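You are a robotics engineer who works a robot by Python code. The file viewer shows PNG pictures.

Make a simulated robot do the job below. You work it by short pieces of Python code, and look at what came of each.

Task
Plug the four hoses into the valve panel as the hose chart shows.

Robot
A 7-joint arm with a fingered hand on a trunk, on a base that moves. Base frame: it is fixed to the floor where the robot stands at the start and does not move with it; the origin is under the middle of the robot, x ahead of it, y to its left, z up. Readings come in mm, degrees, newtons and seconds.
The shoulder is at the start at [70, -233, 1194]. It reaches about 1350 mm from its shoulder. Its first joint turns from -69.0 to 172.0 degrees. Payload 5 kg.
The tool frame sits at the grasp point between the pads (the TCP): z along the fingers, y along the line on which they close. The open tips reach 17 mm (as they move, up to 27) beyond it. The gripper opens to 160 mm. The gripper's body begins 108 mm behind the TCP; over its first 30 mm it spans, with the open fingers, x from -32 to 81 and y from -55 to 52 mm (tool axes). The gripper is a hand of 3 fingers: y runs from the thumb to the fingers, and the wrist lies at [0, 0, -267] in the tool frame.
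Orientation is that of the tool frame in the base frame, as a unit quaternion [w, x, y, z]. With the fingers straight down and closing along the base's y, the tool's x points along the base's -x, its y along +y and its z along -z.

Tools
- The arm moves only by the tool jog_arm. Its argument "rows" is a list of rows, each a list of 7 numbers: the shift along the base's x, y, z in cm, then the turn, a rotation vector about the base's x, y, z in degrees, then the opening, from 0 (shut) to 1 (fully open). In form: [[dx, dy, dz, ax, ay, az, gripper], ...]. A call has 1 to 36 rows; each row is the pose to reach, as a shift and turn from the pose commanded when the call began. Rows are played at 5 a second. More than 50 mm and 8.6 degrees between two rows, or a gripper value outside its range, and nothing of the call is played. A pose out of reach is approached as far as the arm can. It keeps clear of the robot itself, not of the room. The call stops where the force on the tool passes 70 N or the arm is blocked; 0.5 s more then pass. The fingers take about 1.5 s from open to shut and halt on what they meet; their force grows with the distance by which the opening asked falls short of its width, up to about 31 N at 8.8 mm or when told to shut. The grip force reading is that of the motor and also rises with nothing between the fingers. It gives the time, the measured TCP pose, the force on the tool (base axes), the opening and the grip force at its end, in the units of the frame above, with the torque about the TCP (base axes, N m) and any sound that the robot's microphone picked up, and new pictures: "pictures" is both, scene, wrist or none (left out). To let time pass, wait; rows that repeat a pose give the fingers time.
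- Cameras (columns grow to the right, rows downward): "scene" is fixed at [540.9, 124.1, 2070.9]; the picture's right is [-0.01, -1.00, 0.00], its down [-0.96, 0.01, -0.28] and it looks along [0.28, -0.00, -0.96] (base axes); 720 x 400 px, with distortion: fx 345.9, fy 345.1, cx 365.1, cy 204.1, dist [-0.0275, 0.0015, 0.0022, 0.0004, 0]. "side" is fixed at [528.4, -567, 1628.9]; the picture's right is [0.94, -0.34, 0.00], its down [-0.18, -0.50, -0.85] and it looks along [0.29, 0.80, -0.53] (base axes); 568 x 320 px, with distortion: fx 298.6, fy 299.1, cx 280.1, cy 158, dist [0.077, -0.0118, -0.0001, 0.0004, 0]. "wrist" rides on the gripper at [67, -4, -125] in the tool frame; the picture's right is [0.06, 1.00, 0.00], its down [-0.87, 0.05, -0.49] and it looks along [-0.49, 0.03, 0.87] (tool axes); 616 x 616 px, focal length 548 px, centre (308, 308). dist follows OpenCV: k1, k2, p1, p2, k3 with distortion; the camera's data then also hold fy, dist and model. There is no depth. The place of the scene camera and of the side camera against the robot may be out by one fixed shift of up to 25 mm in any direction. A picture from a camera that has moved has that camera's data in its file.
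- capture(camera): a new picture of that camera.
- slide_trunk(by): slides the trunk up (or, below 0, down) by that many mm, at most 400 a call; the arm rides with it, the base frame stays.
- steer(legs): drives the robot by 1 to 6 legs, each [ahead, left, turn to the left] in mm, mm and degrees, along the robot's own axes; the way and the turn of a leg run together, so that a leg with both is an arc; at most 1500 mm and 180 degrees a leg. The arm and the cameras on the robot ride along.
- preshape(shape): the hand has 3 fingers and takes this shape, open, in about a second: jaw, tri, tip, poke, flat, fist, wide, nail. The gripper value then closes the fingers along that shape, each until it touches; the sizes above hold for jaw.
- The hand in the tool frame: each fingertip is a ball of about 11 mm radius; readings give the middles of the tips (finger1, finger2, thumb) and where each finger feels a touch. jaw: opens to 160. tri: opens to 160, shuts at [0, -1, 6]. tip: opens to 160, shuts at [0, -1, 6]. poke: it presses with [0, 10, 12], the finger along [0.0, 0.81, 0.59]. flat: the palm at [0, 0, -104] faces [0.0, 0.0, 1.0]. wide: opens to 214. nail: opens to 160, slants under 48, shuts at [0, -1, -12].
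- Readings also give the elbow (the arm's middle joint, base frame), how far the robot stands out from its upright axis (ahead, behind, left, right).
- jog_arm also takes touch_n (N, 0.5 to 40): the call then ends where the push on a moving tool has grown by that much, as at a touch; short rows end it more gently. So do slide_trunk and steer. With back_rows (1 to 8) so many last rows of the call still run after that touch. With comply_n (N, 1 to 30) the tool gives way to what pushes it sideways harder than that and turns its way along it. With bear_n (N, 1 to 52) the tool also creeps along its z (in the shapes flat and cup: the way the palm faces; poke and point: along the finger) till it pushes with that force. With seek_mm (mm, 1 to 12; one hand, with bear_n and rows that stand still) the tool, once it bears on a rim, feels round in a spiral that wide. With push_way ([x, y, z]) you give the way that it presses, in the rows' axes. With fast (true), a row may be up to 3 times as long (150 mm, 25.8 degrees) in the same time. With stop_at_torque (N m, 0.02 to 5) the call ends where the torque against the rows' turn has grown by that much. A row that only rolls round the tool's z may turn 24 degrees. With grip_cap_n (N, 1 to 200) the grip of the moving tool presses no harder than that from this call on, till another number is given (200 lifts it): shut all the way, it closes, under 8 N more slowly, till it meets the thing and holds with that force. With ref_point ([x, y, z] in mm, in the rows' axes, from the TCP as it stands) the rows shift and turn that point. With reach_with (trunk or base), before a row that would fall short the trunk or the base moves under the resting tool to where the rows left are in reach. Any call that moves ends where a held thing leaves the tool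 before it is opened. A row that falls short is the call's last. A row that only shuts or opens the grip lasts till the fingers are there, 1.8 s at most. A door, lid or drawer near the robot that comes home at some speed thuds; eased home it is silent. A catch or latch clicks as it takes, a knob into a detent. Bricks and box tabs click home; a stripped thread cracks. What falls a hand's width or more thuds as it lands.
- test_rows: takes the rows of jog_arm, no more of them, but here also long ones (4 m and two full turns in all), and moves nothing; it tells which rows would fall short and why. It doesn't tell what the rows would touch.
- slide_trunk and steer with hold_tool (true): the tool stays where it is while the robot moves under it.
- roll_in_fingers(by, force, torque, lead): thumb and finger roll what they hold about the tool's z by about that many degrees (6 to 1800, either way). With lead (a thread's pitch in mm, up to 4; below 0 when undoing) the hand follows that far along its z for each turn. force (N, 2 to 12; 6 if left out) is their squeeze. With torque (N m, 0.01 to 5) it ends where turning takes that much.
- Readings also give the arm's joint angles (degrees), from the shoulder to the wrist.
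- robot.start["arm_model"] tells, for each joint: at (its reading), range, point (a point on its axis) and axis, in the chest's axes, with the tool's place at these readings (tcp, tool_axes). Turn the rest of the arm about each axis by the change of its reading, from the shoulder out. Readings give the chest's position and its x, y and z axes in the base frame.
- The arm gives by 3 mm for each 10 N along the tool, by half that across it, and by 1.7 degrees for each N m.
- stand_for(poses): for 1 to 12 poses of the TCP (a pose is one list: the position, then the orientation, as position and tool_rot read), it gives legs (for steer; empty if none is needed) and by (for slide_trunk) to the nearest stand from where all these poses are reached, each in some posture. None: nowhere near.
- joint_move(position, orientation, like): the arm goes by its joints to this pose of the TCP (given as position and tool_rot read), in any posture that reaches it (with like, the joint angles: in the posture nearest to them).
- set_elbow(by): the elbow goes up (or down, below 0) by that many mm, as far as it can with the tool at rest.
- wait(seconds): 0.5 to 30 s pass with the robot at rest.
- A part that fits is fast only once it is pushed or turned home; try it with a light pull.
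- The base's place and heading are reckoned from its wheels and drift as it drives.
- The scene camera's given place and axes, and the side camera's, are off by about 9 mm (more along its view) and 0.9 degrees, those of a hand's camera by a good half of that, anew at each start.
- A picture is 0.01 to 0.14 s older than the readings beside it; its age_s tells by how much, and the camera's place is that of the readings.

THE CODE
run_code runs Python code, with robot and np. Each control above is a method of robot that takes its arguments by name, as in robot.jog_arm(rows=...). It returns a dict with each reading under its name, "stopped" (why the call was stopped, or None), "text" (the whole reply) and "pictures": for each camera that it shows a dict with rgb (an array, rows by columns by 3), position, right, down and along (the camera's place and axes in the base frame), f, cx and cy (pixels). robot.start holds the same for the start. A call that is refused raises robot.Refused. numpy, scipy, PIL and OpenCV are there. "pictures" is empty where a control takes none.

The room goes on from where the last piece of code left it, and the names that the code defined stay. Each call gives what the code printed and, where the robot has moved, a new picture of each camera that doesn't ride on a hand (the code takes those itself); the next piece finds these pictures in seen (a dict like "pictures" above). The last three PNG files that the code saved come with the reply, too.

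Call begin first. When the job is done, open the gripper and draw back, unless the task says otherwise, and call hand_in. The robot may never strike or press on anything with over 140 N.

Request:
begin()

```text
The code runs in /workdir/runs/start0.
time: 0.0
position: [579.0, -142.2, 1447.6]
tool_rot: [0.0, 0.0, 1.0, 0.001]
force: [0.2, 0.2, -0.3]
wrist_torque: [-0.01, -0.02, 0.0]
grip_width: 160.0
grasp_force: 0.1
shape: jaw
fingertips: [[15.0, 89.9, 7.1], [-15.1, 89.5, 6.9], [-0.3, -91.6, 5.2]]
joint angles: [169.8, 16.6, -135.7, 96.3, -83.7, 70.8, 50.2]
elbow: [193.2, -369.8, 1728.5]
trunk travel left (down, up): [-584.0, 356.0]
robot x, y, heading: [-0.5, -1.2, -0.3]
stands out: [641.0, 280.0, 280.0, 467.0]
chest position: [3.7, -2.7, 1193.0]
chest axes: [[1.0, 0.0, -0.0027], [0.0, 1.0, 0.0027], [0.0027, -0.0027, 1.0]]
at 0 s; pictures: scene, side
```

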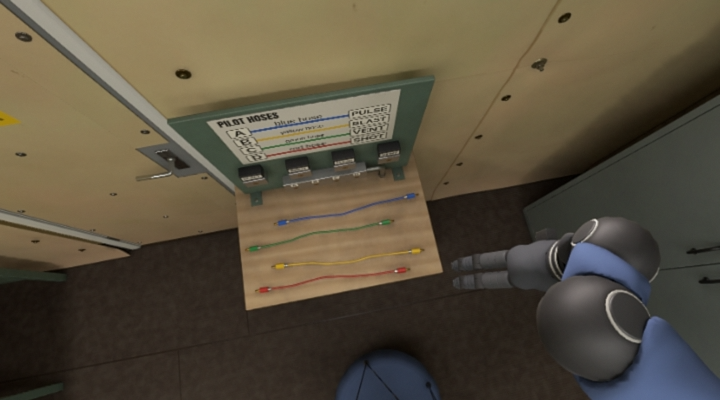

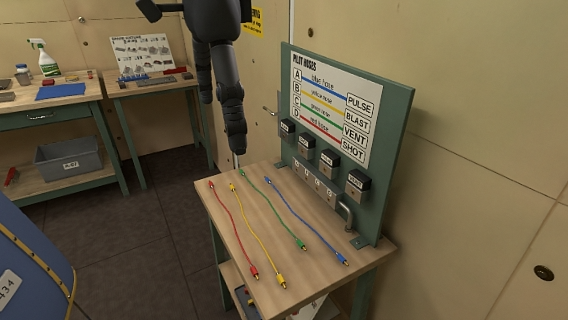

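```python
from PIL import Image
import cv2, json
print(robot.start.keys())
print(robot.start['arm_model'])
def save(p,name,scale=1,box=None):
    im=Image.fromarray(p['rgb'] if isinstance(p,dict) else p)
    if box: im=im.crop(box)
    if scale!=1: im=im.resize((int(im.width*scale),int(im.height*scale)),Image.BICUBIC)
    im.save(name)
S=robot.start['pictures']
for k,v in S.items(): print(k,{a:b for a,b in v.items() if a!='rgb'})
save(S['scene'],'a.png',4,(160,60,460,320))
save(S['side'],'b.png',4,(180,30,430,320))
w=robot.capture(camera='wrist')
print(w.keys())
print({a:b for a,b in w['pictures']['wrist'].items() if a!='rgb'})
save(w['pictures']['wrist'],'c.png',1.5)
```

```text
dict_keys(['stopped', 'text', 'time', 'position', 'tool_rot', 'force', 'wrist_torque', 'grip_width', 'grasp_force', 'shape', 'fingertips', 'joint angles', 'elbow', 'trunk travel left (down, up)', 'robot x, y, heading', 'stands out', 'chest position', 'chest axes', 'pictures', 'arm_model'])
{'at': [169.77, 16.59, -135.69, 96.34, -83.71, 70.78, 50.19], 'range': [[-66.0, 170.0], [-23.0, 147.0], [-147.0, 147.0], [2.0, 144.0], [-84.0, 84.0], [-115.0, 115.0], [-172.0, 172.0]], 'point': [[66.8, -142.0, 1.1], [66.8, -229.9, 1.3], [95.1, -277.6, 160.5], [188.9, -363.6, 534.3], [502.1, -75.8, 555.0], [570.6, -133.0, 524.5], [570.8, -133.2, 469.5]], 'axis': [[0.0, -1.0, 0.0027], [0.9846, -0.0005, -0.175], [0.1677, -0.2829, 0.9444], [-0.652, 0.6867, 0.3215], [0.2483, -0.2073, 0.9462], [0.6407, 0.7678, 0.0001], [0.0047, -0.0038, -1.0]], 'slides': [False, False, False, False, False, False, False], 'tcp': [571.8, -134.0, 257.8], 'tool_axes': [[-1.0, 0.0006, -0.0047], [0.0006, 1.0, -0.0038], [0.0047, -0.0038, -1.0]]}
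scene {'position': array([ 540.9,  124.1, 2070.9]), 'right': array([-0.0115, -0.9999,  0.    ]), 'down': array([-0.9595,  0.011 , -0.2816]), 'along': array([ 0.2816, -0.0032, -0.9595]), 'f': 345.9, 'cx': 365.1, 'cy': 204.1, 'fy': 345.1, 'dist': array([-0.0275,  0.0015,  0.0022,  0.0004,  0.    ]), 'model': 'radial', 'age_s': 0.038}
wrist {'position': array([ 513.3, -145.9, 1573.3]), 'right': array([-0.0611,  0.9981,  0.0016]), 'down': array([0.8695, 0.0524, 0.4912]), 'along': array([ 0.4901,  0.0314, -0.8711]), 'f': 548.4, 'cx': 308.0, 'cy': 308.0, 'age_s': 0.037}
side {'position': array([ 528.4, -567. , 1628.9]), 'right': array([ 0.9405, -0.3399,  0.    ]), 'down': array([-0.1797, -0.4972, -0.8488]), 'along': array([ 0.2885,  0.7983, -0.5287]), 'f': 298.6, 'cx': 280.1, 'cy': 158.0, 'fy': 299.1, 'dist': array([ 0.077 , -0.0118, -0.0001,  0.0004,  0.    ]), 'model': 'radial', 'age_s': 0.088}
dict_keys(['stopped', 'text', 'taken', 'pictures'])
{'position': array([ 513.3, -145.9, 1573.3]), 'right': array([-0.0611,  0.9981,  0.0016]), 'down': array([0.8695, 0.0524, 0.4912]), 'along': array([ 0.4901,  0.0314, -0.8711]), 'f': 548.4, 'cx': 308.0, 'cy': 308.0, 'age_s': 0.037}
at 0 s; pictures: a.png, b.png, c.png
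```

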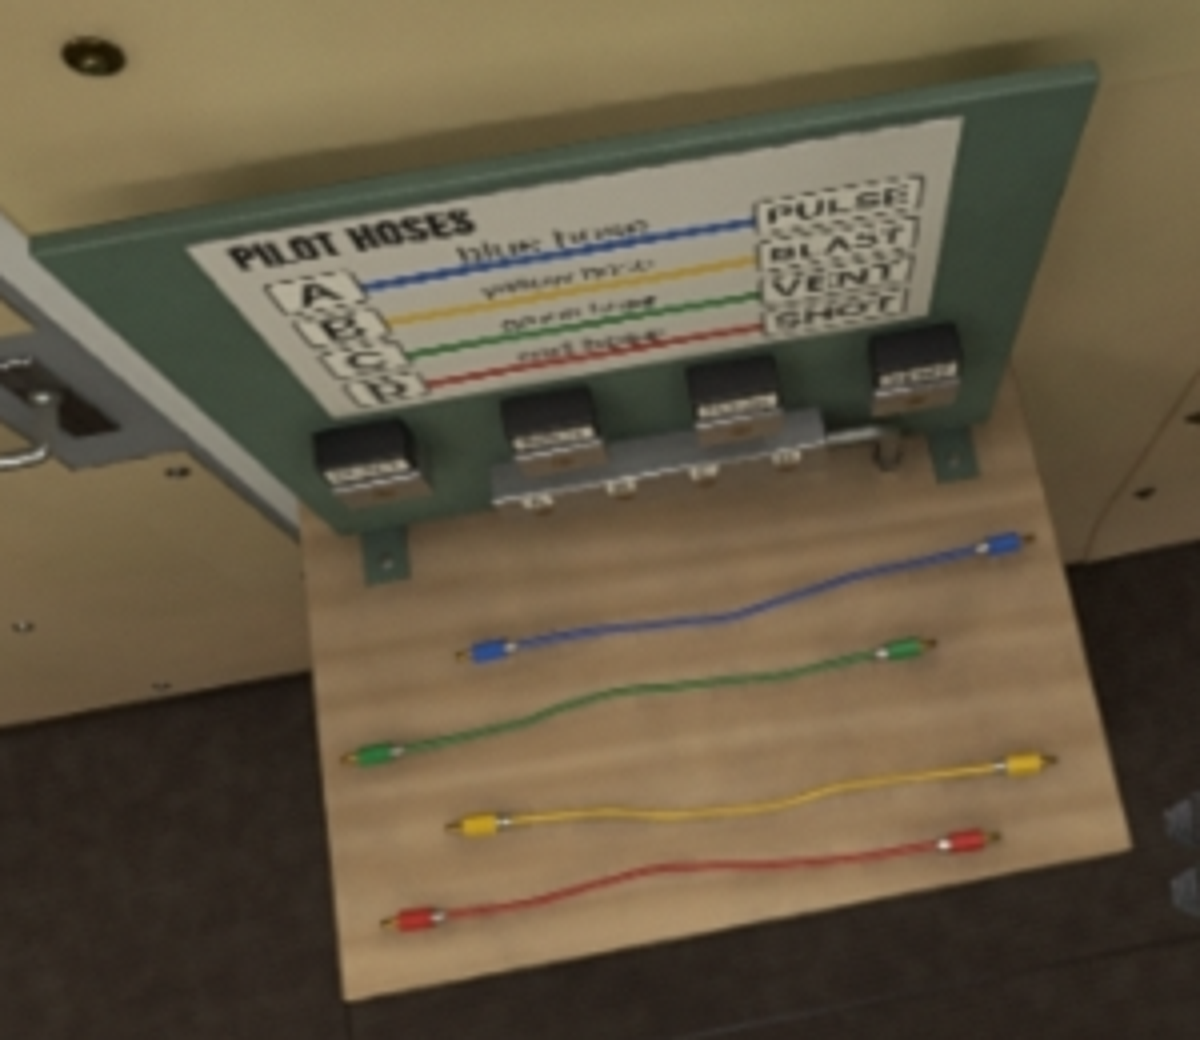

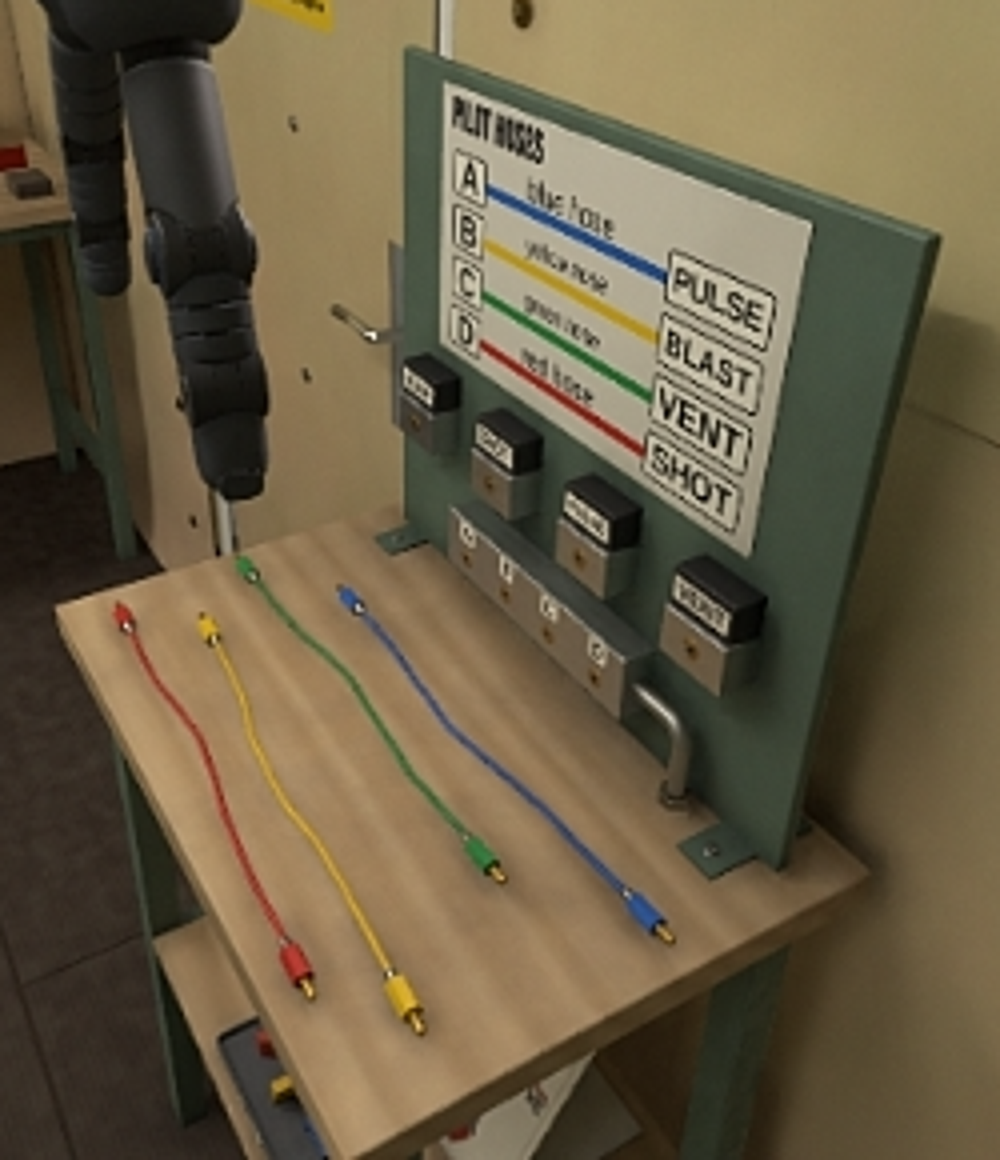

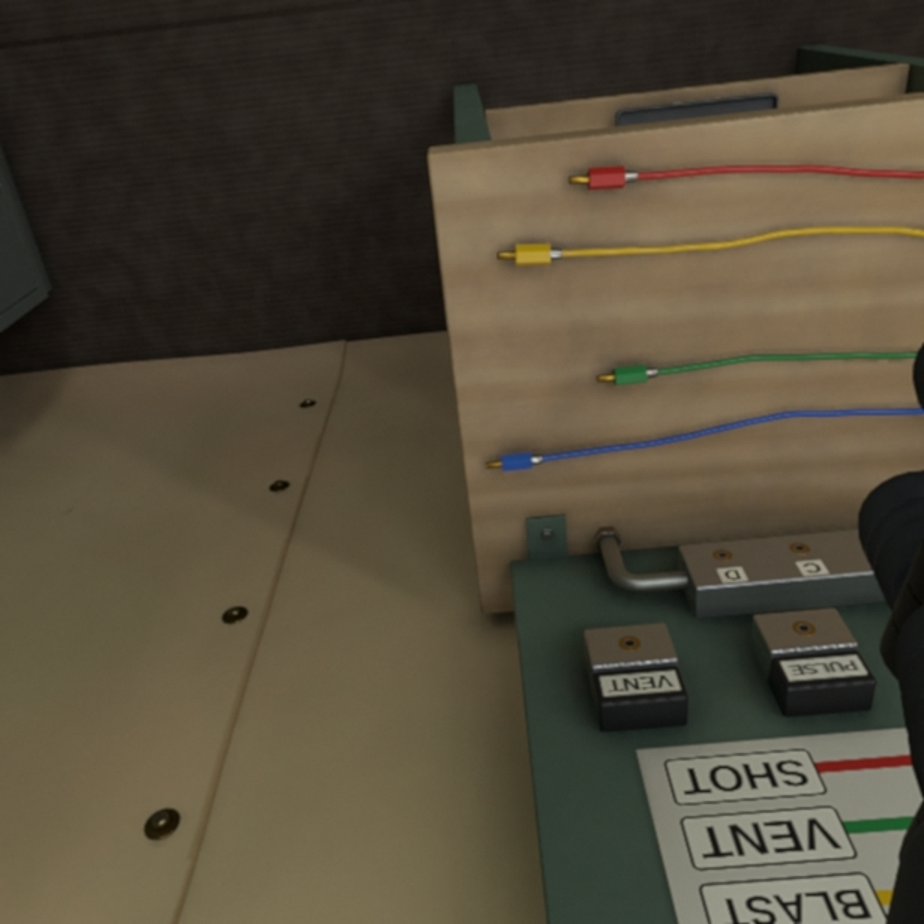

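```python
from scipy.spatial.transform import Rotation as Rot
np.set_printoptions(precision=2,suppress=True,linewidth=150)
def ray(c,u,v):
    fy=c.get('fy',c['f'])
    if 'dist' in c:
        K=np.array([[c['f'],0,c['cx']],[0,fy,c['cy']],[0,0,1.]])
        x,y=cv2.undistortPoints(np.array([[[u,v]]],float),K,np.array(c['dist'],float))[0,0]
    else: x,y=(u-c['cx'])/c['f'],(v-c['cy'])/fy
    d=np.array(c['along'])+x*np.array(c['right'])+y*np.array(c['down'])
    return np.array(c['position'],float),d/np.linalg.norm(d)
def proj(c,P):
    q=np.array(P,float)-c['position']
    z=q@c['along']; x=q@c['right']/z; y=q@c['down']/z
    if 'dist' in c:
        k1,k2,p1,p2,k3=c['dist']; r=x*x+y*y; s=1+k1*r+k2*r*r+k3*r**3
        x,y=x*s+2*p1*x*y+p2*(r+2*x*x), y*s+p1*(r+2*y*y)+2*p2*x*y
    return np.array([c['cx']+c['f']*x,c['cy']+c.get('fy',c['f'])*y])
def tri(obs):
    A=np.zeros((3,3));b=np.zeros(3);R=[]
    for c,u,v in obs:
        o,d=ray(c,u,v);M=np.eye(3)-np.outer(d,d);A+=M;b+=M@o;R.append((o,M))
    P=np.linalg.solve(A,b)
    return P,np.array([np.linalg.norm(M@(P-o)) for o,M in R])
def onz(c,u,v,z):
    o,d=ray(c,u,v);return o+d*(z-o[2])/d[2]
W0=w['pictures']['wrist']
sc=lambda u,v:(S['scene'],160+u/4,60+v/4)
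sd=lambda u,v:(S['side'],180+u/4,30+v/4)
wr=lambda u,v:(W0,u/1.5,v/1.5)
for n,o in dict(
 redR=[sc(966,840),sd(296,965),wr(606,178)],
 yelR=[sc(1023,765),sd(402,997),wr(533,254)],
 grnR=[sc(905,650),sd(481,857),wr(630,375)],
 bluR=[sc(1003,544),sd(645,915),wr(517,461)],
 redL=[sc(415,918),sd(122,615)],
 yelL=[sc(480,825),sd(207,628)],
 grnL=[sc(375,755),sd(246,568)],
 bluL=[sc(489,651),sd(349,598)],
 VENT=[sc(916,400),sd(691,650),wr(629,643)],
 PULSE=[sc(741,431),sd(579,557),wr(804,628)],
 SHOT=[sc(564,462),sd(489,484)],
 BLAST=[sc(383,494),sd(416,423)],
 D=[sd(594,677),wr(722,555)],
 C=[sd(547,633),wr(800,548)],
 cornerFR=[sc(1130,848),wr(431,150)],
 cornerFL=[sc(345,998),sd(57,607)],
 topR=[sc(1095,70),sd(935,238)],
 topL=[sc(33,243),sd(408,48)],
 ).items(): print(n,*tri(o))
```

```text
redR [646.58  -7.99 880.54] [11.12  7.97 18.31]
yelR [710.48 -60.18 881.71] [10.99  7.85 17.98]
grnR [816.03  40.24 876.67] [ 8.55  8.03 15.62]
bluR [913.32 -53.11 875.59] [10.18  8.11 17.12]
redL [595.5  461.46 887.71] [0.47 0.47]
yelL [672.46 411.66 886.43] [0.84 0.84]
grnL [734.68 506.82 883.53] [1.77 1.77]
bluL [824.24 412.63 885.58] [0.53 0.53]
VENT [ 985.63   36.71 1045.19] [ 6.43  7.41 12.79]
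PULSE [ 961.24  178.97 1045.53] [ 4.29  7.86 11.41]
SHOT [ 937.48  321.34 1052.67] [1.17 1.17]
BLAST [ 914.82  462.71 1051.4 ] [2.87 2.87]
D [944.57 118.21 968.85] [7.59 7.59]
C [934.25 187.94 967.24] [7.99 7.99]
cornerFR [ 651.16 -169.45  733.14] [9.01 9.01]
cornerFL [533.39 519.81 872.81] [2.13 2.13]
topR [1042.47  -39.67 1394.56] [0.34 0.34]
topL [ 939.51  555.56 1397.15] [2.14 2.14]
at 0 s; pictures: none, as the robot has not moved
```

```python
def qR(q): return Rot.from_quat([q[1],q[2],q[3],q[0]])
def Rq(R):
    q=R.as_quat(); return [float(q[3]),float(q[0]),float(q[1]),float(q[2])]
last=robot.start
def show(r):
    print({k:r.get(k) for k in ['stopped','time','position','force','wrist_torque','grip_width','grasp_force','joint angles']})
for sh in ['tip','tri','nail']:
    r=robot.preshape(shape=sh); print(sh,r['fingertips'],r['grip_width'])
    for g in [0.3,0.1]:
        r=robot.jog_arm(rows=[[0,0,0,0,0,0,g]]*2,pictures='both'); print(g,r['fingertips'],r['grip_width'])
    side=robot.capture(camera='side')['pictures']['side']
    a=cv2.resize(side['rgb'][0:200,120:320],(616,616),interpolation=cv2.INTER_CUBIC)
    save(np.hstack([r['pictures']['wrist']['rgb'],a]),sh+'.png')
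print(r['text'])
```

```text
tip [[15.0, 89.9, 7.1], [-15.1, 89.5, 6.9], [-0.3, -91.6, 5.2]] 160.0
0.3 [[15.2, 33.9, 6.5], [-15.3, 33.9, 6.9], [-0.4, -36.6, 4.8]] 48.3
0.1 [[14.9, 17.5, 6.0], [-14.6, 17.7, 5.7], [-0.3, -19.3, 4.8]] 15.7
tri [[15.8, 86.2, 6.5], [-14.5, 86.8, 6.7], [-1.1, -89.1, 5.6]] 159.4
0.3 [[15.1, 33.1, 5.8], [-15.3, 34.1, 5.5], [0.0, -35.8, 4.6]] 48.0
0.1 [[15.5, 17.6, 6.1], [-14.5, 18.6, 6.3], [-0.5, -20.3, 5.0]] 16.1
nail [[15.4, 89.5, 7.2], [-14.9, 89.0, 7.2], [0.4, -90.6, 5.6]] 159.4
0.3 [[14.2, 34.3, -11.6], [-15.4, 34.0, -12.0], [-0.5, -36.4, -11.2]] 48.1
0.1 [[15.0, 17.5, -11.6], [-14.7, 16.9, -11.5], [0.5, -19.6, -13.9]] 15.6
time: 16.4
position: [579.0, -141.2, 1447.7]
tool_rot: [-0.001, 0.0, 1.0, 0.002]
force: [-1.1, 0.1, 0.2]
mean force: [-0.1, -0.14, -0.08]
wrist_torque: [0.01, 0.03, -0.03]
grip_width: 15.6
grasp_force: 0.0
shape: nail
fingertips: [[15.0, 17.5, -11.6], [-14.7, 16.9, -11.5], [0.5, -19.6, -13.9]]
joint angles: [169.7, 16.5, -135.6, 96.3, -83.8, 70.9, 50.3]
elbow: [193.7, -367.9, 1724.9]
joints allow a turn about the tool's z of: [120.0, -220.0]
trunk travel left (down, up): [-584.0, 356.0]
robot x, y, heading: [-0.5, -1.2, -0.3]
stands out: [640.0, 280.0, 280.0, 466.0]
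chest position: [3.7, -2.7, 1192.9]
chest axes: [[1.0, 0.0, -0.0027], [0.0, 1.0, 0.0028], [0.0027, -0.0028, 1.0]]
at 16 s; pictures: scene, side, tip.png, tri.png, nail.png
```

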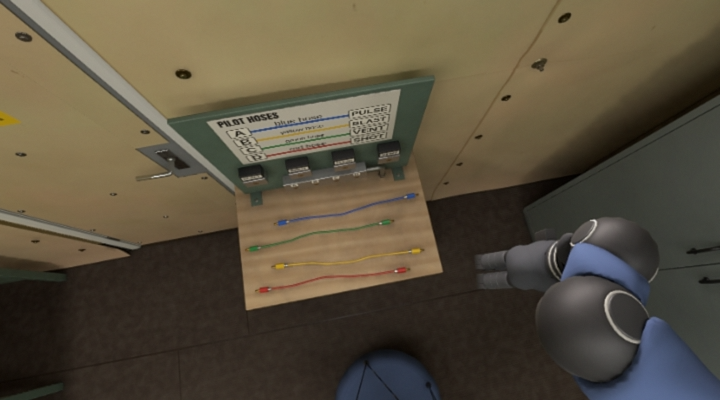

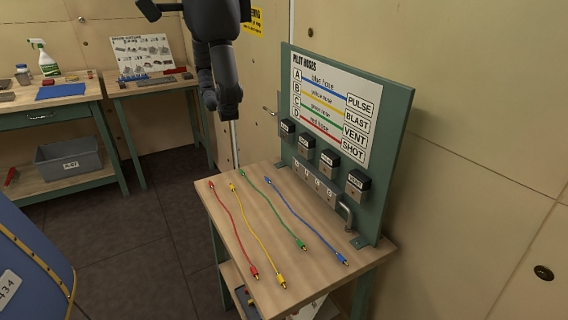

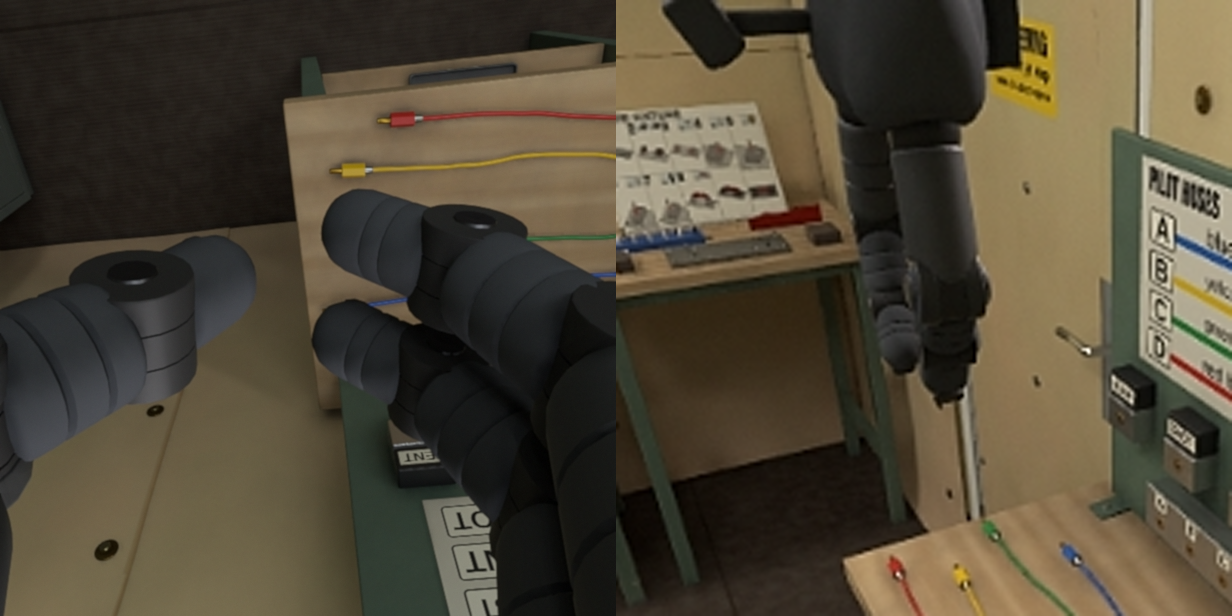

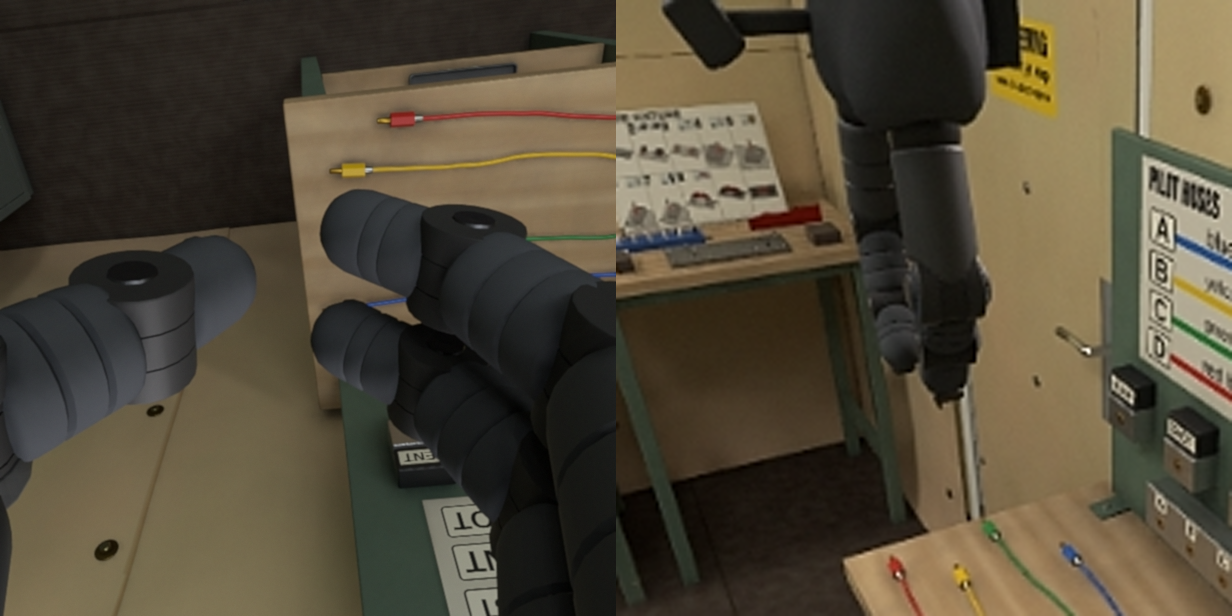

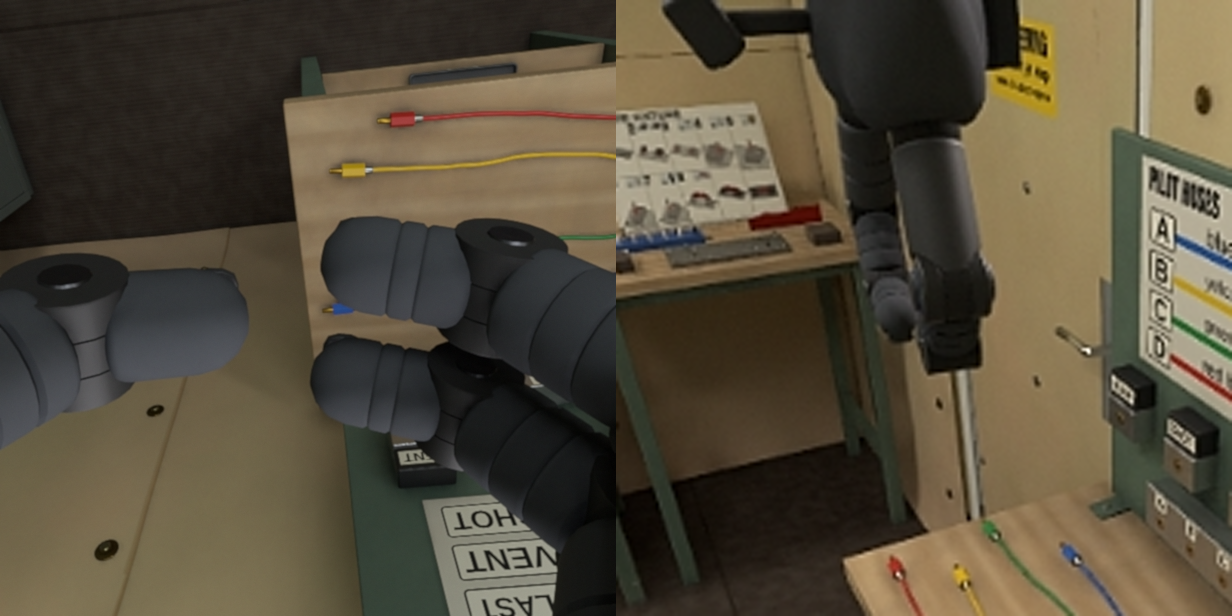

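```python
last=robot.preshape(shape='jaw')
G=1.0
def pose(): return np.array(last['position'],float), qR(last['tool_rot'])
def mkrows(P,R,g=None,step=40,astep=7,P0=None,R0=None,hold=0):
    if P0 is None: P0,R0=pose()
    g=G if g is None else g
    d=np.array(P,float)-P0; rv=(R*R0.inv()).as_rotvec(degrees=True)
    n=int(max(1,np.ceil(np.linalg.norm(d)/step),np.ceil(np.linalg.norm(rv)/astep)))
    rows=[[*(d*(i/n)/10),*(rv*i/n),g] for i in range(1,n+1)]
    rows+= [rows[-1]]*hold
    return [[float(x) for x in r] for r in rows]
def jog(rows,**kw):
    global last
    last=robot.jog_arm(rows=rows,**kw)
    if last['stopped']: print('STOPPED:',last['stopped'])
    return last
def go(P,R=None,g=None,step=40,astep=7,hold=0,**kw):
    global G
    if g is not None: G=g
    if R is None: R=pose()[1]
    while True:
        rows=mkrows(P,R,G,step,astep,hold=hold)
        r=jog(rows[:36],**kw)
        if len(rows)<=36 or r['stopped']: break
    p,q=pose()
    e=np.linalg.norm(p-P); a=(q*R.inv()).magnitude()*180/np.pi
    if e>3 or a>1.5: print('  off by',p-np.array(P),round(a,1),'deg')
    return r
def snap(): return robot.capture(camera='wrist')['pictures']['wrist']
def Rtool(yaw,tilt,cam=-1):
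    # heading yaw(deg); tilt: tool z leans from straight down toward the heading; cam=-1 camera behind, +1 camera ahead
    R=Rot.from_euler('z',yaw,degrees=True)*Rot.from_euler('y',-tilt,degrees=True)*Rot.from_quat([0,1,0,0])
    if cam>0: R=R*Rot.from_euler('z',180,degrees=True)
    return R
print(Rtool(0,30).as_matrix())
for P,R in [([700,60,1120],Rtool(9.5,0)),([720,220,1080],Rtool(9.5,30))]:
    print(robot.test_rows(rows=mkrows(P,R))['text'])
```

```text
[[-0.87  0.    0.5 ]
 [ 0.    1.    0.  ]
 [-0.5   0.   -0.87]]
every row is in reach
fingertips at the last pose, as now bent (base frame): [[670.0, 145.0, 1113.0], [699.0, 150.0, 1113.0], [714.0, -27.0, 1115.0]]
every row is in reach
fingertips at the last pose, as now bent (base frame): [[695.0, 306.0, 1067.0], [721.0, 310.0, 1082.0], [737.0, 133.0, 1076.0]]
at 17 s; pictures: scene, side
```

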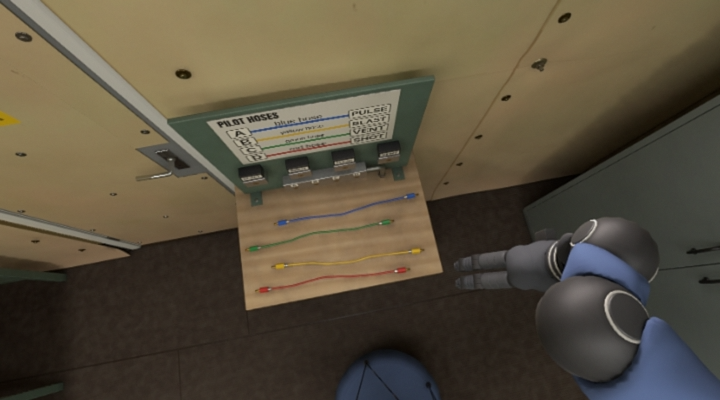

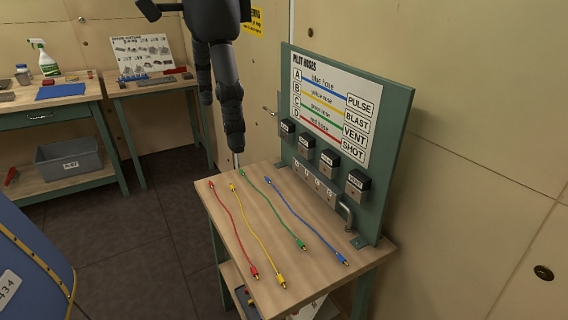

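```python
V={}
r=go([700,20,1100],Rtool(9.5,0)); show(r); print(r['elbow']); V['a']=snap()
r=go([680,-10,960],Rtool(9.5,0)); show(r); V['b']=snap()
r=go([740,220,1060],Rtool(9.5,30)); show(r); print(r['elbow']); V['c']=snap()
for k in 'abc': save(V[k],k+'.png',1.5)
```

```text
{'stopped': None, 'time': 20.7, 'position': [700.6, 22.1, 1100.0], 'force': [-0.2, 0.0, 0.7], 'wrist_torque': [-0.01, -0.03, 0.02], 'grip_width': 160.0, 'grasp_force': 0.0, 'joint angles': [137.8, 13.3, -123.3, 105.1, -58.4, 39.2, 79.8]}
[456.9, -333.5, 1591.4]
{'stopped': None, 'time': 22.0, 'position': [678.7, -9.6, 961.8], 'force': [0.6, 0.2, -0.4], 'wrist_torque': [-0.01, -0.01, -0.03], 'grip_width': 160.0, 'grasp_force': 0.0, 'joint angles': [129.3, 16.1, -126.1, 113.1, -54.3, 25.6, 83.3]}
{'stopped': None, 'time': 24.6, 'position': [739.1, 218.5, 1057.9], 'force': [-1.2, 0.7, 0.0], 'wrist_torque': [-0.02, 0.05, -0.03], 'grip_width': 160.0, 'grasp_force': 0.0, 'joint angles': [134.4, -2.1, -117.5, 106.2, -54.9, 5.2, 99.0]}
[482.0, -177.7, 1573.5]
at 25 s; pictures: scene, side, a.png, b.png, c.png
```

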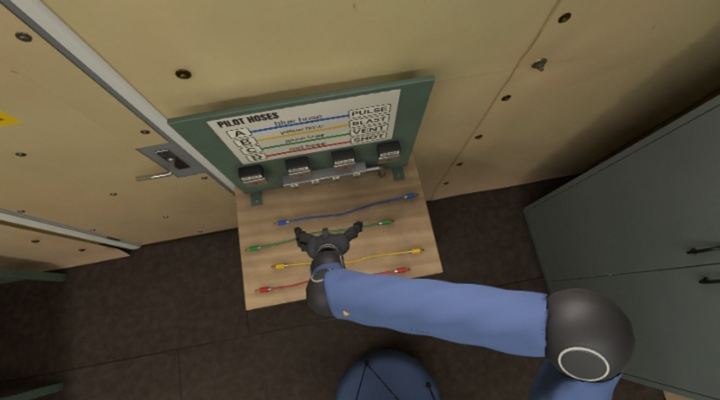

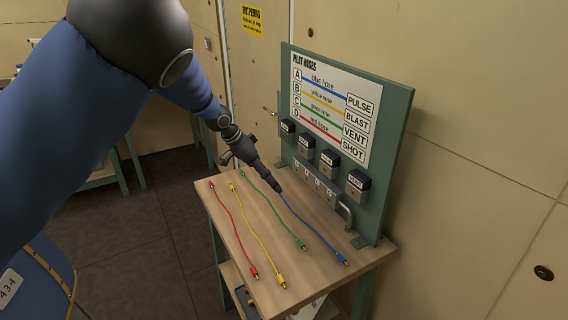

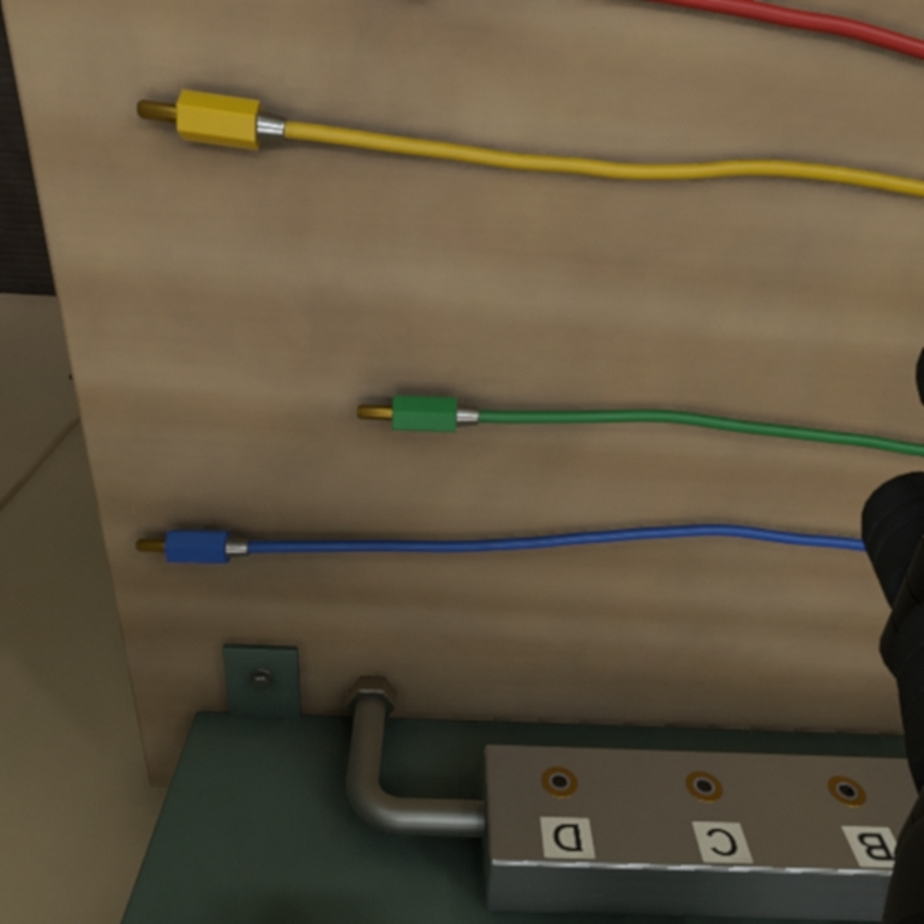

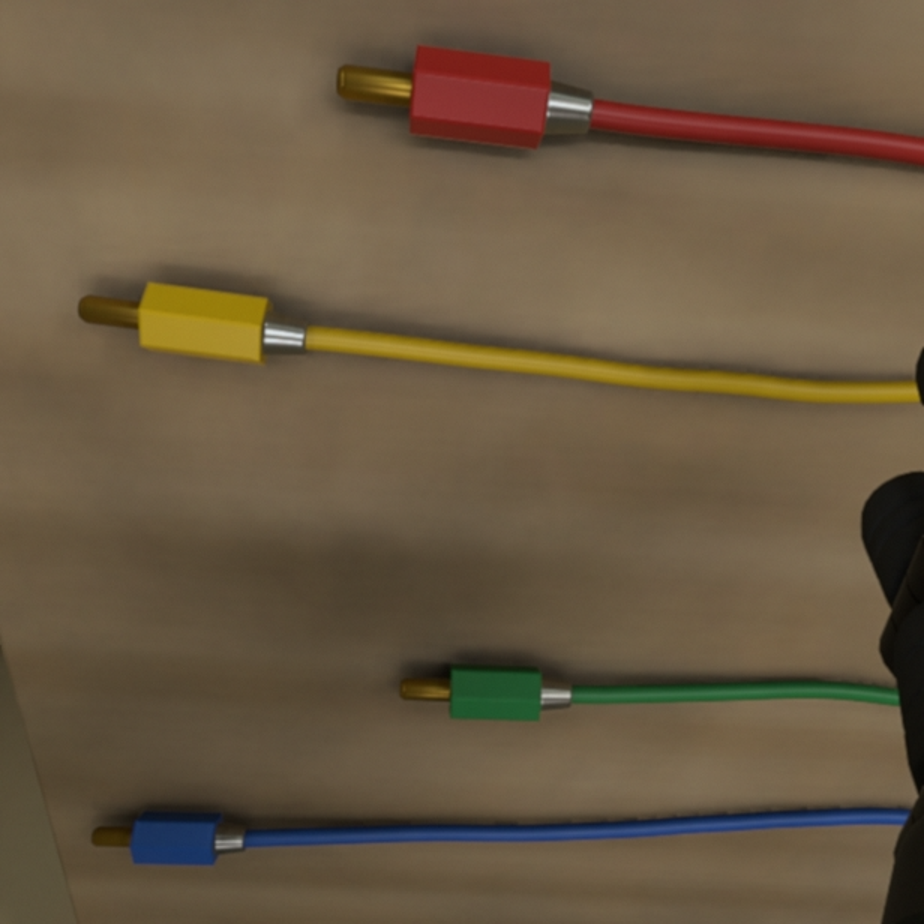

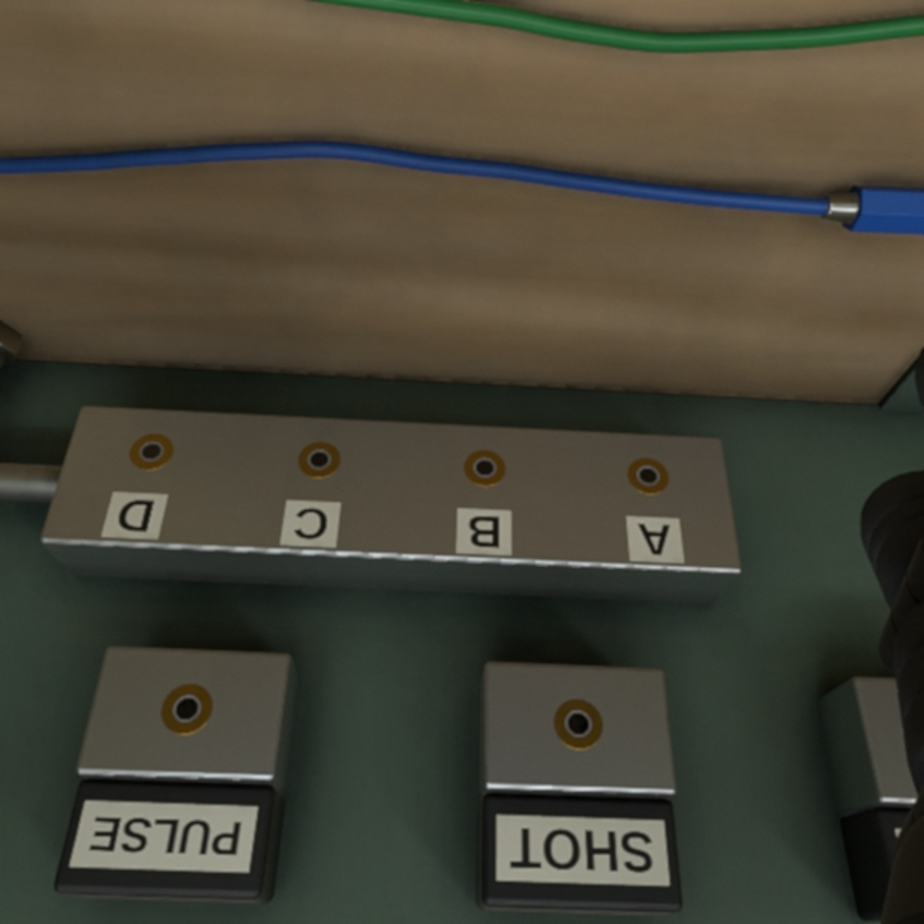

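```python
def snap():
    global last
    last=robot.wait(seconds=0.5)
    c=robot.capture(camera='wrist')['pictures']['wrist']
    c['P'],c['R']=pose()
    return c
views=[]
for P,R in [([760,220,1060],Rtool(9.5,30)),([720,210,1080],Rtool(9.5,15)),([800,100,1040],Rtool(9.5,35)),([830,110,1040],Rtool(35,30)),([820,200,1020],Rtool(-20,35)),
            ([780,370,1040],Rtool(9.5,35)),([790,350,1030],Rtool(-15,25)),([790,330,1040],Rtool(35,30)),([840,240,990],Rtool(9.5,35))]:
    r=go(P,R); views.append(snap()); print(last['joint angles'])
save(np.vstack([np.hstack([v['rgb'] for v in views[i:i+3]]) for i in (0,3,6)]),'a.png',0.8)
```

```text
[134.0, -2.2, -118.7, 103.7, -53.7, 6.1, 96.4]
[134.1, -0.7, -115.8, 99.5, -57.2, 24.0, 91.6]
[133.1, 8.0, -124.3, 111.6, -51.0, -4.4, 91.9]
[130.3, 14.1, -125.8, 105.9, -38.6, 5.3, 59.5]
[128.4, -11.7, -121.9, 91.1, -68.5, 6.7, 117.9]
[129.8, -16.3, -117.1, 88.6, -55.9, 4.0, 97.9]
[125.4, -20.9, -116.2, 73.8, -70.1, 18.6, 108.2]
[127.2, -4.8, -117.2, 93.4, -44.7, 7.4, 69.0]
[124.7, -4.8, -121.5, 96.0, -53.4, -4.4, 92.1]
at 44 s; pictures: scene, side, a.png
```

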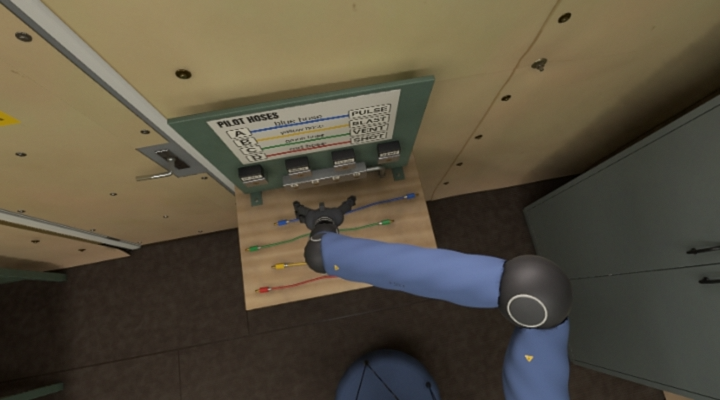

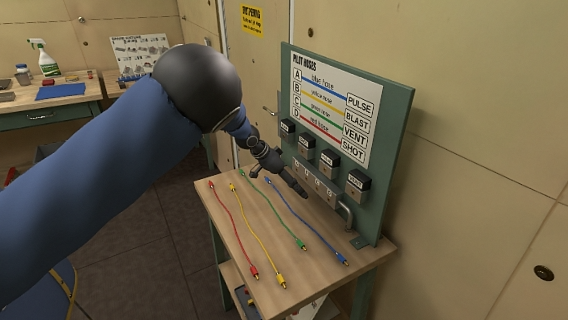

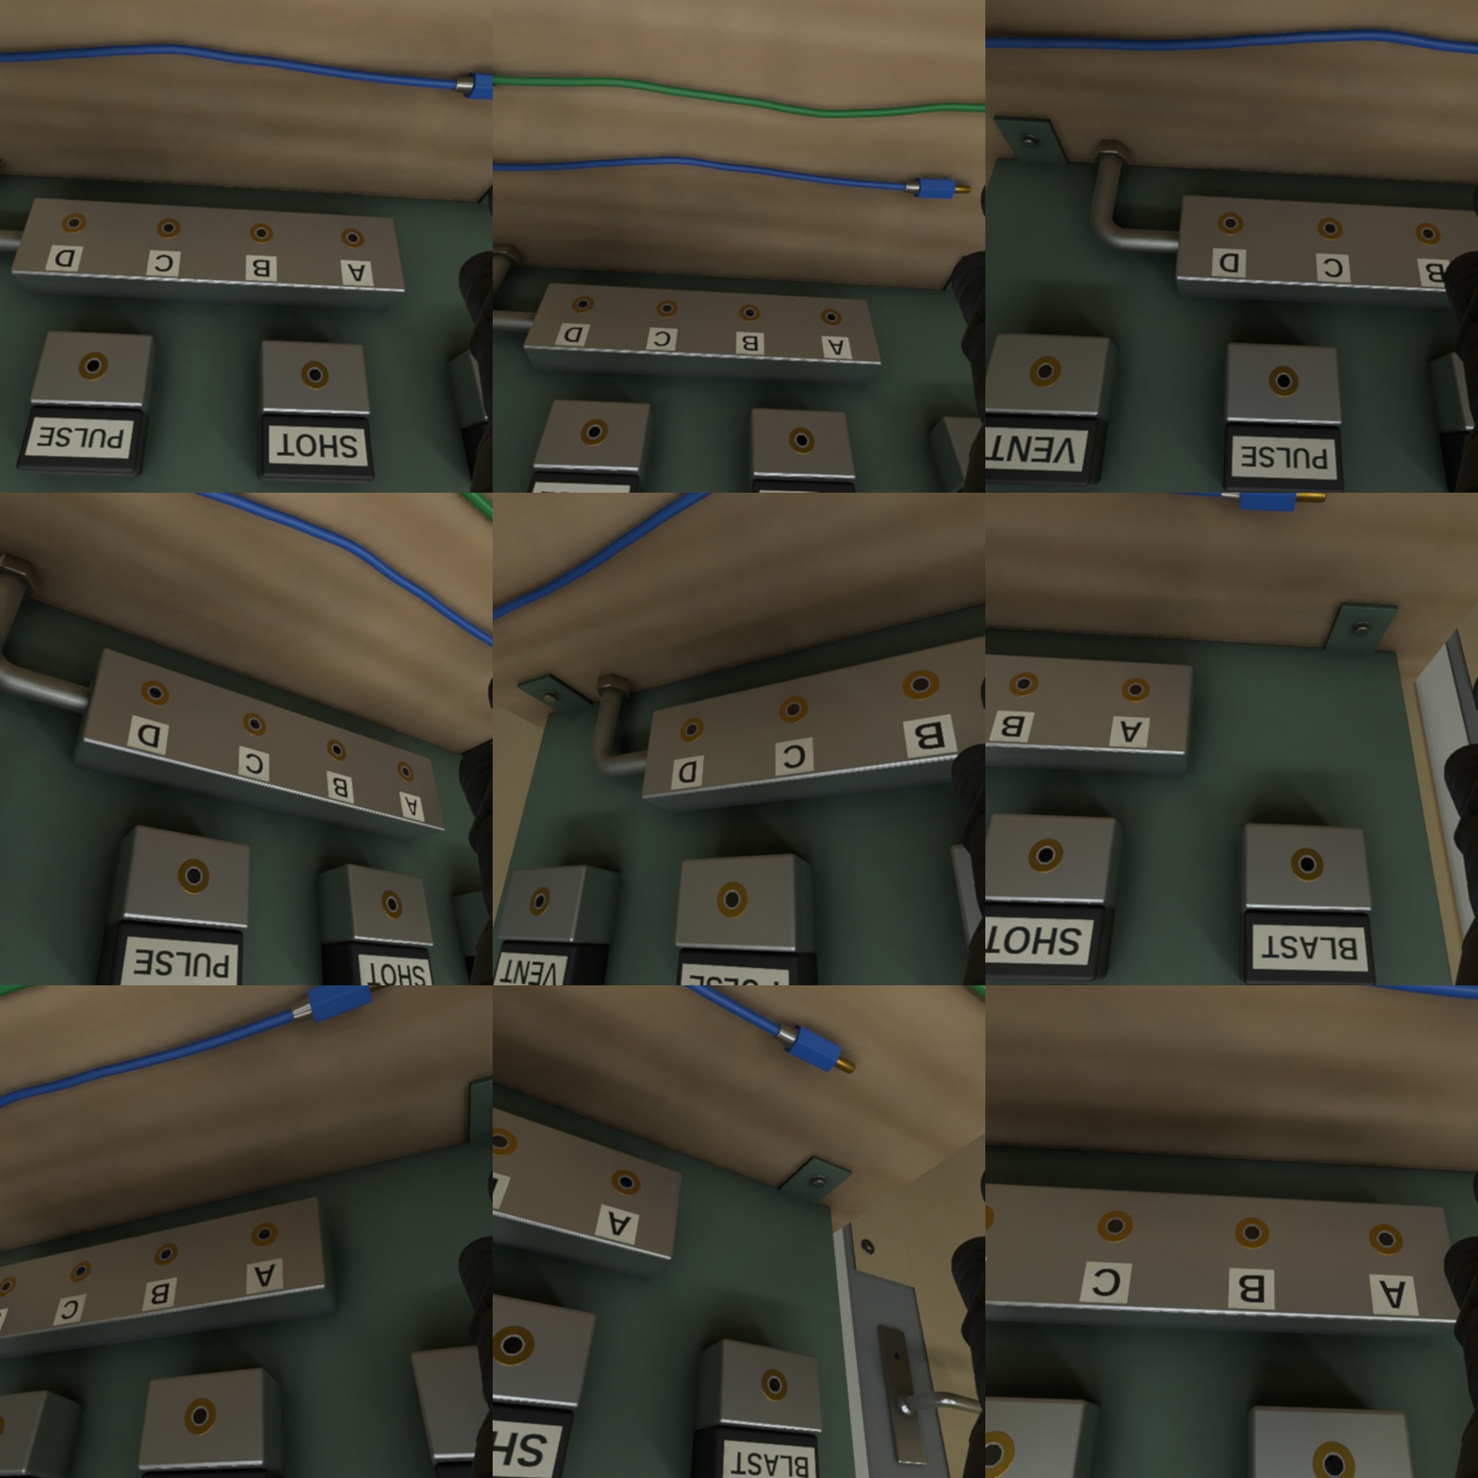

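```python
from scipy.optimize import least_squares
from scipy import ndimage as ndi
seeds={0:dict(D=(74,222),C=(168,228),B=(261,233),A=(352,238),PULSE=(93,365),SHOT=(314,374)),
1:dict(D=(583,304),C=(667,308),B=(749,313),A=(831,317),PULSE=(594,431),SHOT=(801,440)),
2:dict(D=(1230,223),C=(1329,228),B=(1427,233),VENT=(1045,371),PULSE=(1283,381)),
3:dict(D=(155,692),C=(254,724),B=(336,750),A=(405,771),PULSE=(193,875),SHOT=(392,904)),
4:dict(D=(691,729),C=(793,709),B=(920,684),VENT=(540,901),PULSE=(732,899)),
5:dict(B=(1023,684),A=(1136,689),SHOT=(1045,855),BLAST=(1307,864)),
6:dict(C=(81,1271),B=(165,1254),A=(264,1234),SHOT=(200,1416)),
7:dict(A=(625,1182),SHOT=(512,1345),BLAST=(774,1385)),
8:dict(C=(1115,1226),B=(1252,1232),A=(1385,1239))}
def hole(img,u,v,r=12):
    u0,v0=int(round(u)),int(round(v))
    p=img[v0-r:v0+r+1,u0-r:u0+r+1].astype(float).mean(2)
    m=ndi.zoom(p,4,order=1,grid_mode=True,mode='nearest'); c=m.shape[0]//2
    lo=m[c-6:c+6,c-6:c+6].min()
    lab,n=ndi.label(m<lo+22)
    k=lab[c,c]
    if k==0: return None
    yy,xx=np.nonzero(lab==k)
    return u0-r+(xx.mean()+.5)/4-.5, v0-r+(yy.mean()+.5)/4-.5, len(xx)/16
obs=[]
for i,d in seeds.items():
    for n,(u,v) in d.items():
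        u=u/0.8-616*(i%3); v=v/0.8-616*(i//3)
        h=hole(views[i]['rgb'],u,v)
        obs.append((i,n,h[0],h[1])); 
        if np.hypot(h[0]-u,h[1]-v)>1.8 or h[2]>250: print(i,n,u,v,h)
names=['A','B','C','D','BLAST','SHOT','PULSE','VENT']
P0={n:tri([(views[i],u,v) for i,m,u,v in obs if m==n]) for n in names}
for n in names: print(n,*P0[n])
HE=np.zeros(6)
def corr(c,he=None):
    he=HE if he is None else he
    M=np.array([c['right'],c['down'],c['along']]).T
    M=Rot.from_matrix(M).as_matrix()
    M2=M@Rot.from_rotvec(he[3:6],degrees=True).as_matrix()
    d=dict(c); d['position']=c['position']+M@he[:3]; d['right'],d['down'],d['along']=M2.T
    if len(he)>6: d['f']=c['f']*(1+he[6]/100)
    return d
def res(x):
    he=x[:6]; Q=dict(zip(names,x[6:].reshape(-1,3))); cs=[corr(v,he) for v in views]
    return np.concatenate([proj(cs[i],Q[n])-[u,v] for i,n,u,v in obs]+[he[:3]/4,he[3:6]/0.4])
s=least_squares(res,np.concatenate([np.zeros(6)]+[P0[n][0] for n in names]))
print(s.x[:6],np.sqrt(np.mean(s.fun**2)),np.sqrt(np.diag(np.linalg.inv(s.jac.T@s.jac)))[:9])
print(s.x[6:].reshape(-1,3))
for (i,n,u,v),e in zip(obs,s.fun[:-6].reshape(-1,2)): print(i,n,e,end='; ')
```

```text
7 SHOT 24.0 449.25 (np.float64(24.741496298907297), np.float64(449.57732640112795), 354.625)
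A [909.3  332.94 953.79] [0.8  0.89 1.73 2.15 2.01 1.86 1.72]
B [919.2  263.71 954.64] [0.96 1.85 0.92 2.6  5.19 3.09 1.11 0.2 ]
C [931.31 194.04 954.59] [1.3  1.92 1.38 2.   3.94 1.86 0.7 ]
D [944.09 124.18 954.44] [1.92 2.17 1.69 1.35 2.62]
BLAST [ 894.9  439.  1059.9] [0.19 0.19]
SHOT [ 914.89  297.89 1061.01] [1.28 1.2  0.48 1.99 1.31 1.1 ]
PULSE [ 938.88  159.93 1061.26] [1.79 1.65 1.64 0.25 1.69]
VENT [ 958.     21.62 1061.85] [0.07 0.07]
[ 2.9   0.41  8.42 -0.2   0.61 -0.19] 0.7081003102181409 [0.76 1.93 0.93 0.11 0.1  0.07 0.59 0.59 1.93]
[[ 910.46  339.28  953.38]
 [ 922.03  270.23  953.73]
 [ 933.73  201.27  953.94]
 [ 944.97  132.51  954.62]
 [ 890.04  441.64 1059.06]
 [ 915.59  305.18 1058.69]
 [ 939.22  167.17 1059.11]
 [ 962.82   29.74 1059.58]]
0 D [0.66 0.53]; 0 C [0.64 0.46]; 0 B [0.59 0.49]; 0 A [0.46 0.57]; 0 PULSE [0.66 0.5 ]; 0 SHOT [1.18 0.62]; 1 D [0.23 0.01]; 1 C [0.  0.1]; 1 B [-0.13  0.02]; 1 A [-0.33  0.2 ]; 1 PULSE [ 0.17 -0.25]; 1 SHOT [ 0.14 -0.14]; 2 D [ 0.25 -0.67]; 2 C [ 0.   -0.91]; 2 B [ 0.17 -0.79]; 2 VENT [0.   0.05]; 2 PULSE [ 0.33 -0.26]; 3 D [-0.32 -0.11]; 3 C [-0.69 -0.46]; 3 B [-0.51 -0.31]; 3 A [-0.79 -0.48]; 3 PULSE [-0.44  0.68]; 3 SHOT [0.17 0.06]; 4 D [-0.66  0.38]; 4 C [-0.82  0.27]; 4 B [-1.67  0.51]; 4 VENT [-0.01 -0.06]; 4 PULSE [-0.74 -0.58]; 5 B [ 0.9  -0.27]; 5 A [ 0.95 -0.42]; 5 SHOT [ 1.9  -0.69]; 5 BLAST [-0.05 -0.4 ]; 6 C [-0.83  0.26]; 6 B [-0.78  0.23]; 6 A [-0.49  0.06]; 6 SHOT [-0.88  0.21]; 7 A [-1.63 -0.72]; 7 SHOT [-1.72 -0.32]; 7 BLAST [0.02 0.42]; 8 C [1.32 0.33]; 8 B [1.56 0.4 ]; 8 A [1.51 0.39];
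at 44 s; pictures: none, as the robot has not moved
```

```python
HE=s.x[:6].copy(); PORT=dict(zip(names,s.x[6:].reshape(-1,3)))
A_=np.array([PORT[n] for n in names]); k=np.polyfit(A_[:,1],A_[:,0],1); YAW=np.degrees(np.arctan(-k[0])); print(YAW)
N=np.array([np.cos(np.radians(YAW)),np.sin(np.radians(YAW)),0]); L=np.array([-N[1],N[0],0]); Z=np.array([0,0,1.])
O=A_.mean(0)*[1,1,0]
def pan(P): d=np.array(P)-O; return np.array([d@N,d@L,d[2]])
def W(n,l,z): return O+n*N+l*L+z*Z
for n in names: print(n,pan(PORT[n]))
r=go([760,260,1060],Rtool(9.5,8))
def test(P,R,P0=None,R0=None):
    rows=mkrows(P,R,step=100,astep=20)
    return robot.test_rows(rows=rows)['text'].split('fingertips')[0]
for nm,P,R in [('bluL',[824,412,890],Rtool(100,8)),('grnL',[735,500,890],Rtool(110,8)),('redL',[595,461,890],Rtool(100,8)),('bluR',[913,-53,890],Rtool(-80,8)),('redR',[646,0,890],Rtool(-80,8)),('grnR',[816,40,890],Rtool(-80,8))]+[(n,PORT[n]-26*N,Rtool(YAW,8)) for n in ['A','D','BLAST','VENT']]:
    print(nm,test(P,R))
```

```text
9.88905100471094
A [  1.11 104.77 953.38]
B [  0.65  34.75 953.73]
C [  0.33 -35.19 953.94]
D [  -0.4  -104.86  954.62]
BLAST [  -1.43  209.12 1059.06]
SHOT [   0.31   70.3  1058.69]
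PULSE [  -0.12  -69.72 1059.11]
VENT [  -0.47 -209.17 1059.58]
bluL every row is in reach

grnL would fall short: row 6 (row 6: joint 2 at its end (1 is at the shoulder); short by 42.0 mm and 14.0 degrees; no clear posture reaches the last pose from here; it does with the base 71.0 mm ahead and 71.0 to the left; it does with the tool turned by [5.0, -14.0, -2.0] degrees about the base axes; with reach_with the robot looks for a place from which the rows are in reach)

redL every row is in reach

bluR every row is in reach

redR every row is in reach

grnR every row is in reach

A every row is in reach

D every row is in reach

BLAST would fall short: row 3 (row 3: joint 2, 5 at its end (1 is at the shoulder); short by 59.0 mm and 1.0 degrees; no clear posture reaches the last pose from here; it does with the base 71.0 mm ahead and 71.0 to the left; it does with the tool turned by [15.0, 3.0, 2.0] degrees about the base axes; with reach_with the robot looks for a place from which the rows are in reach)

VENT every row is in reach
at 45 s; pictures: scene, side
```

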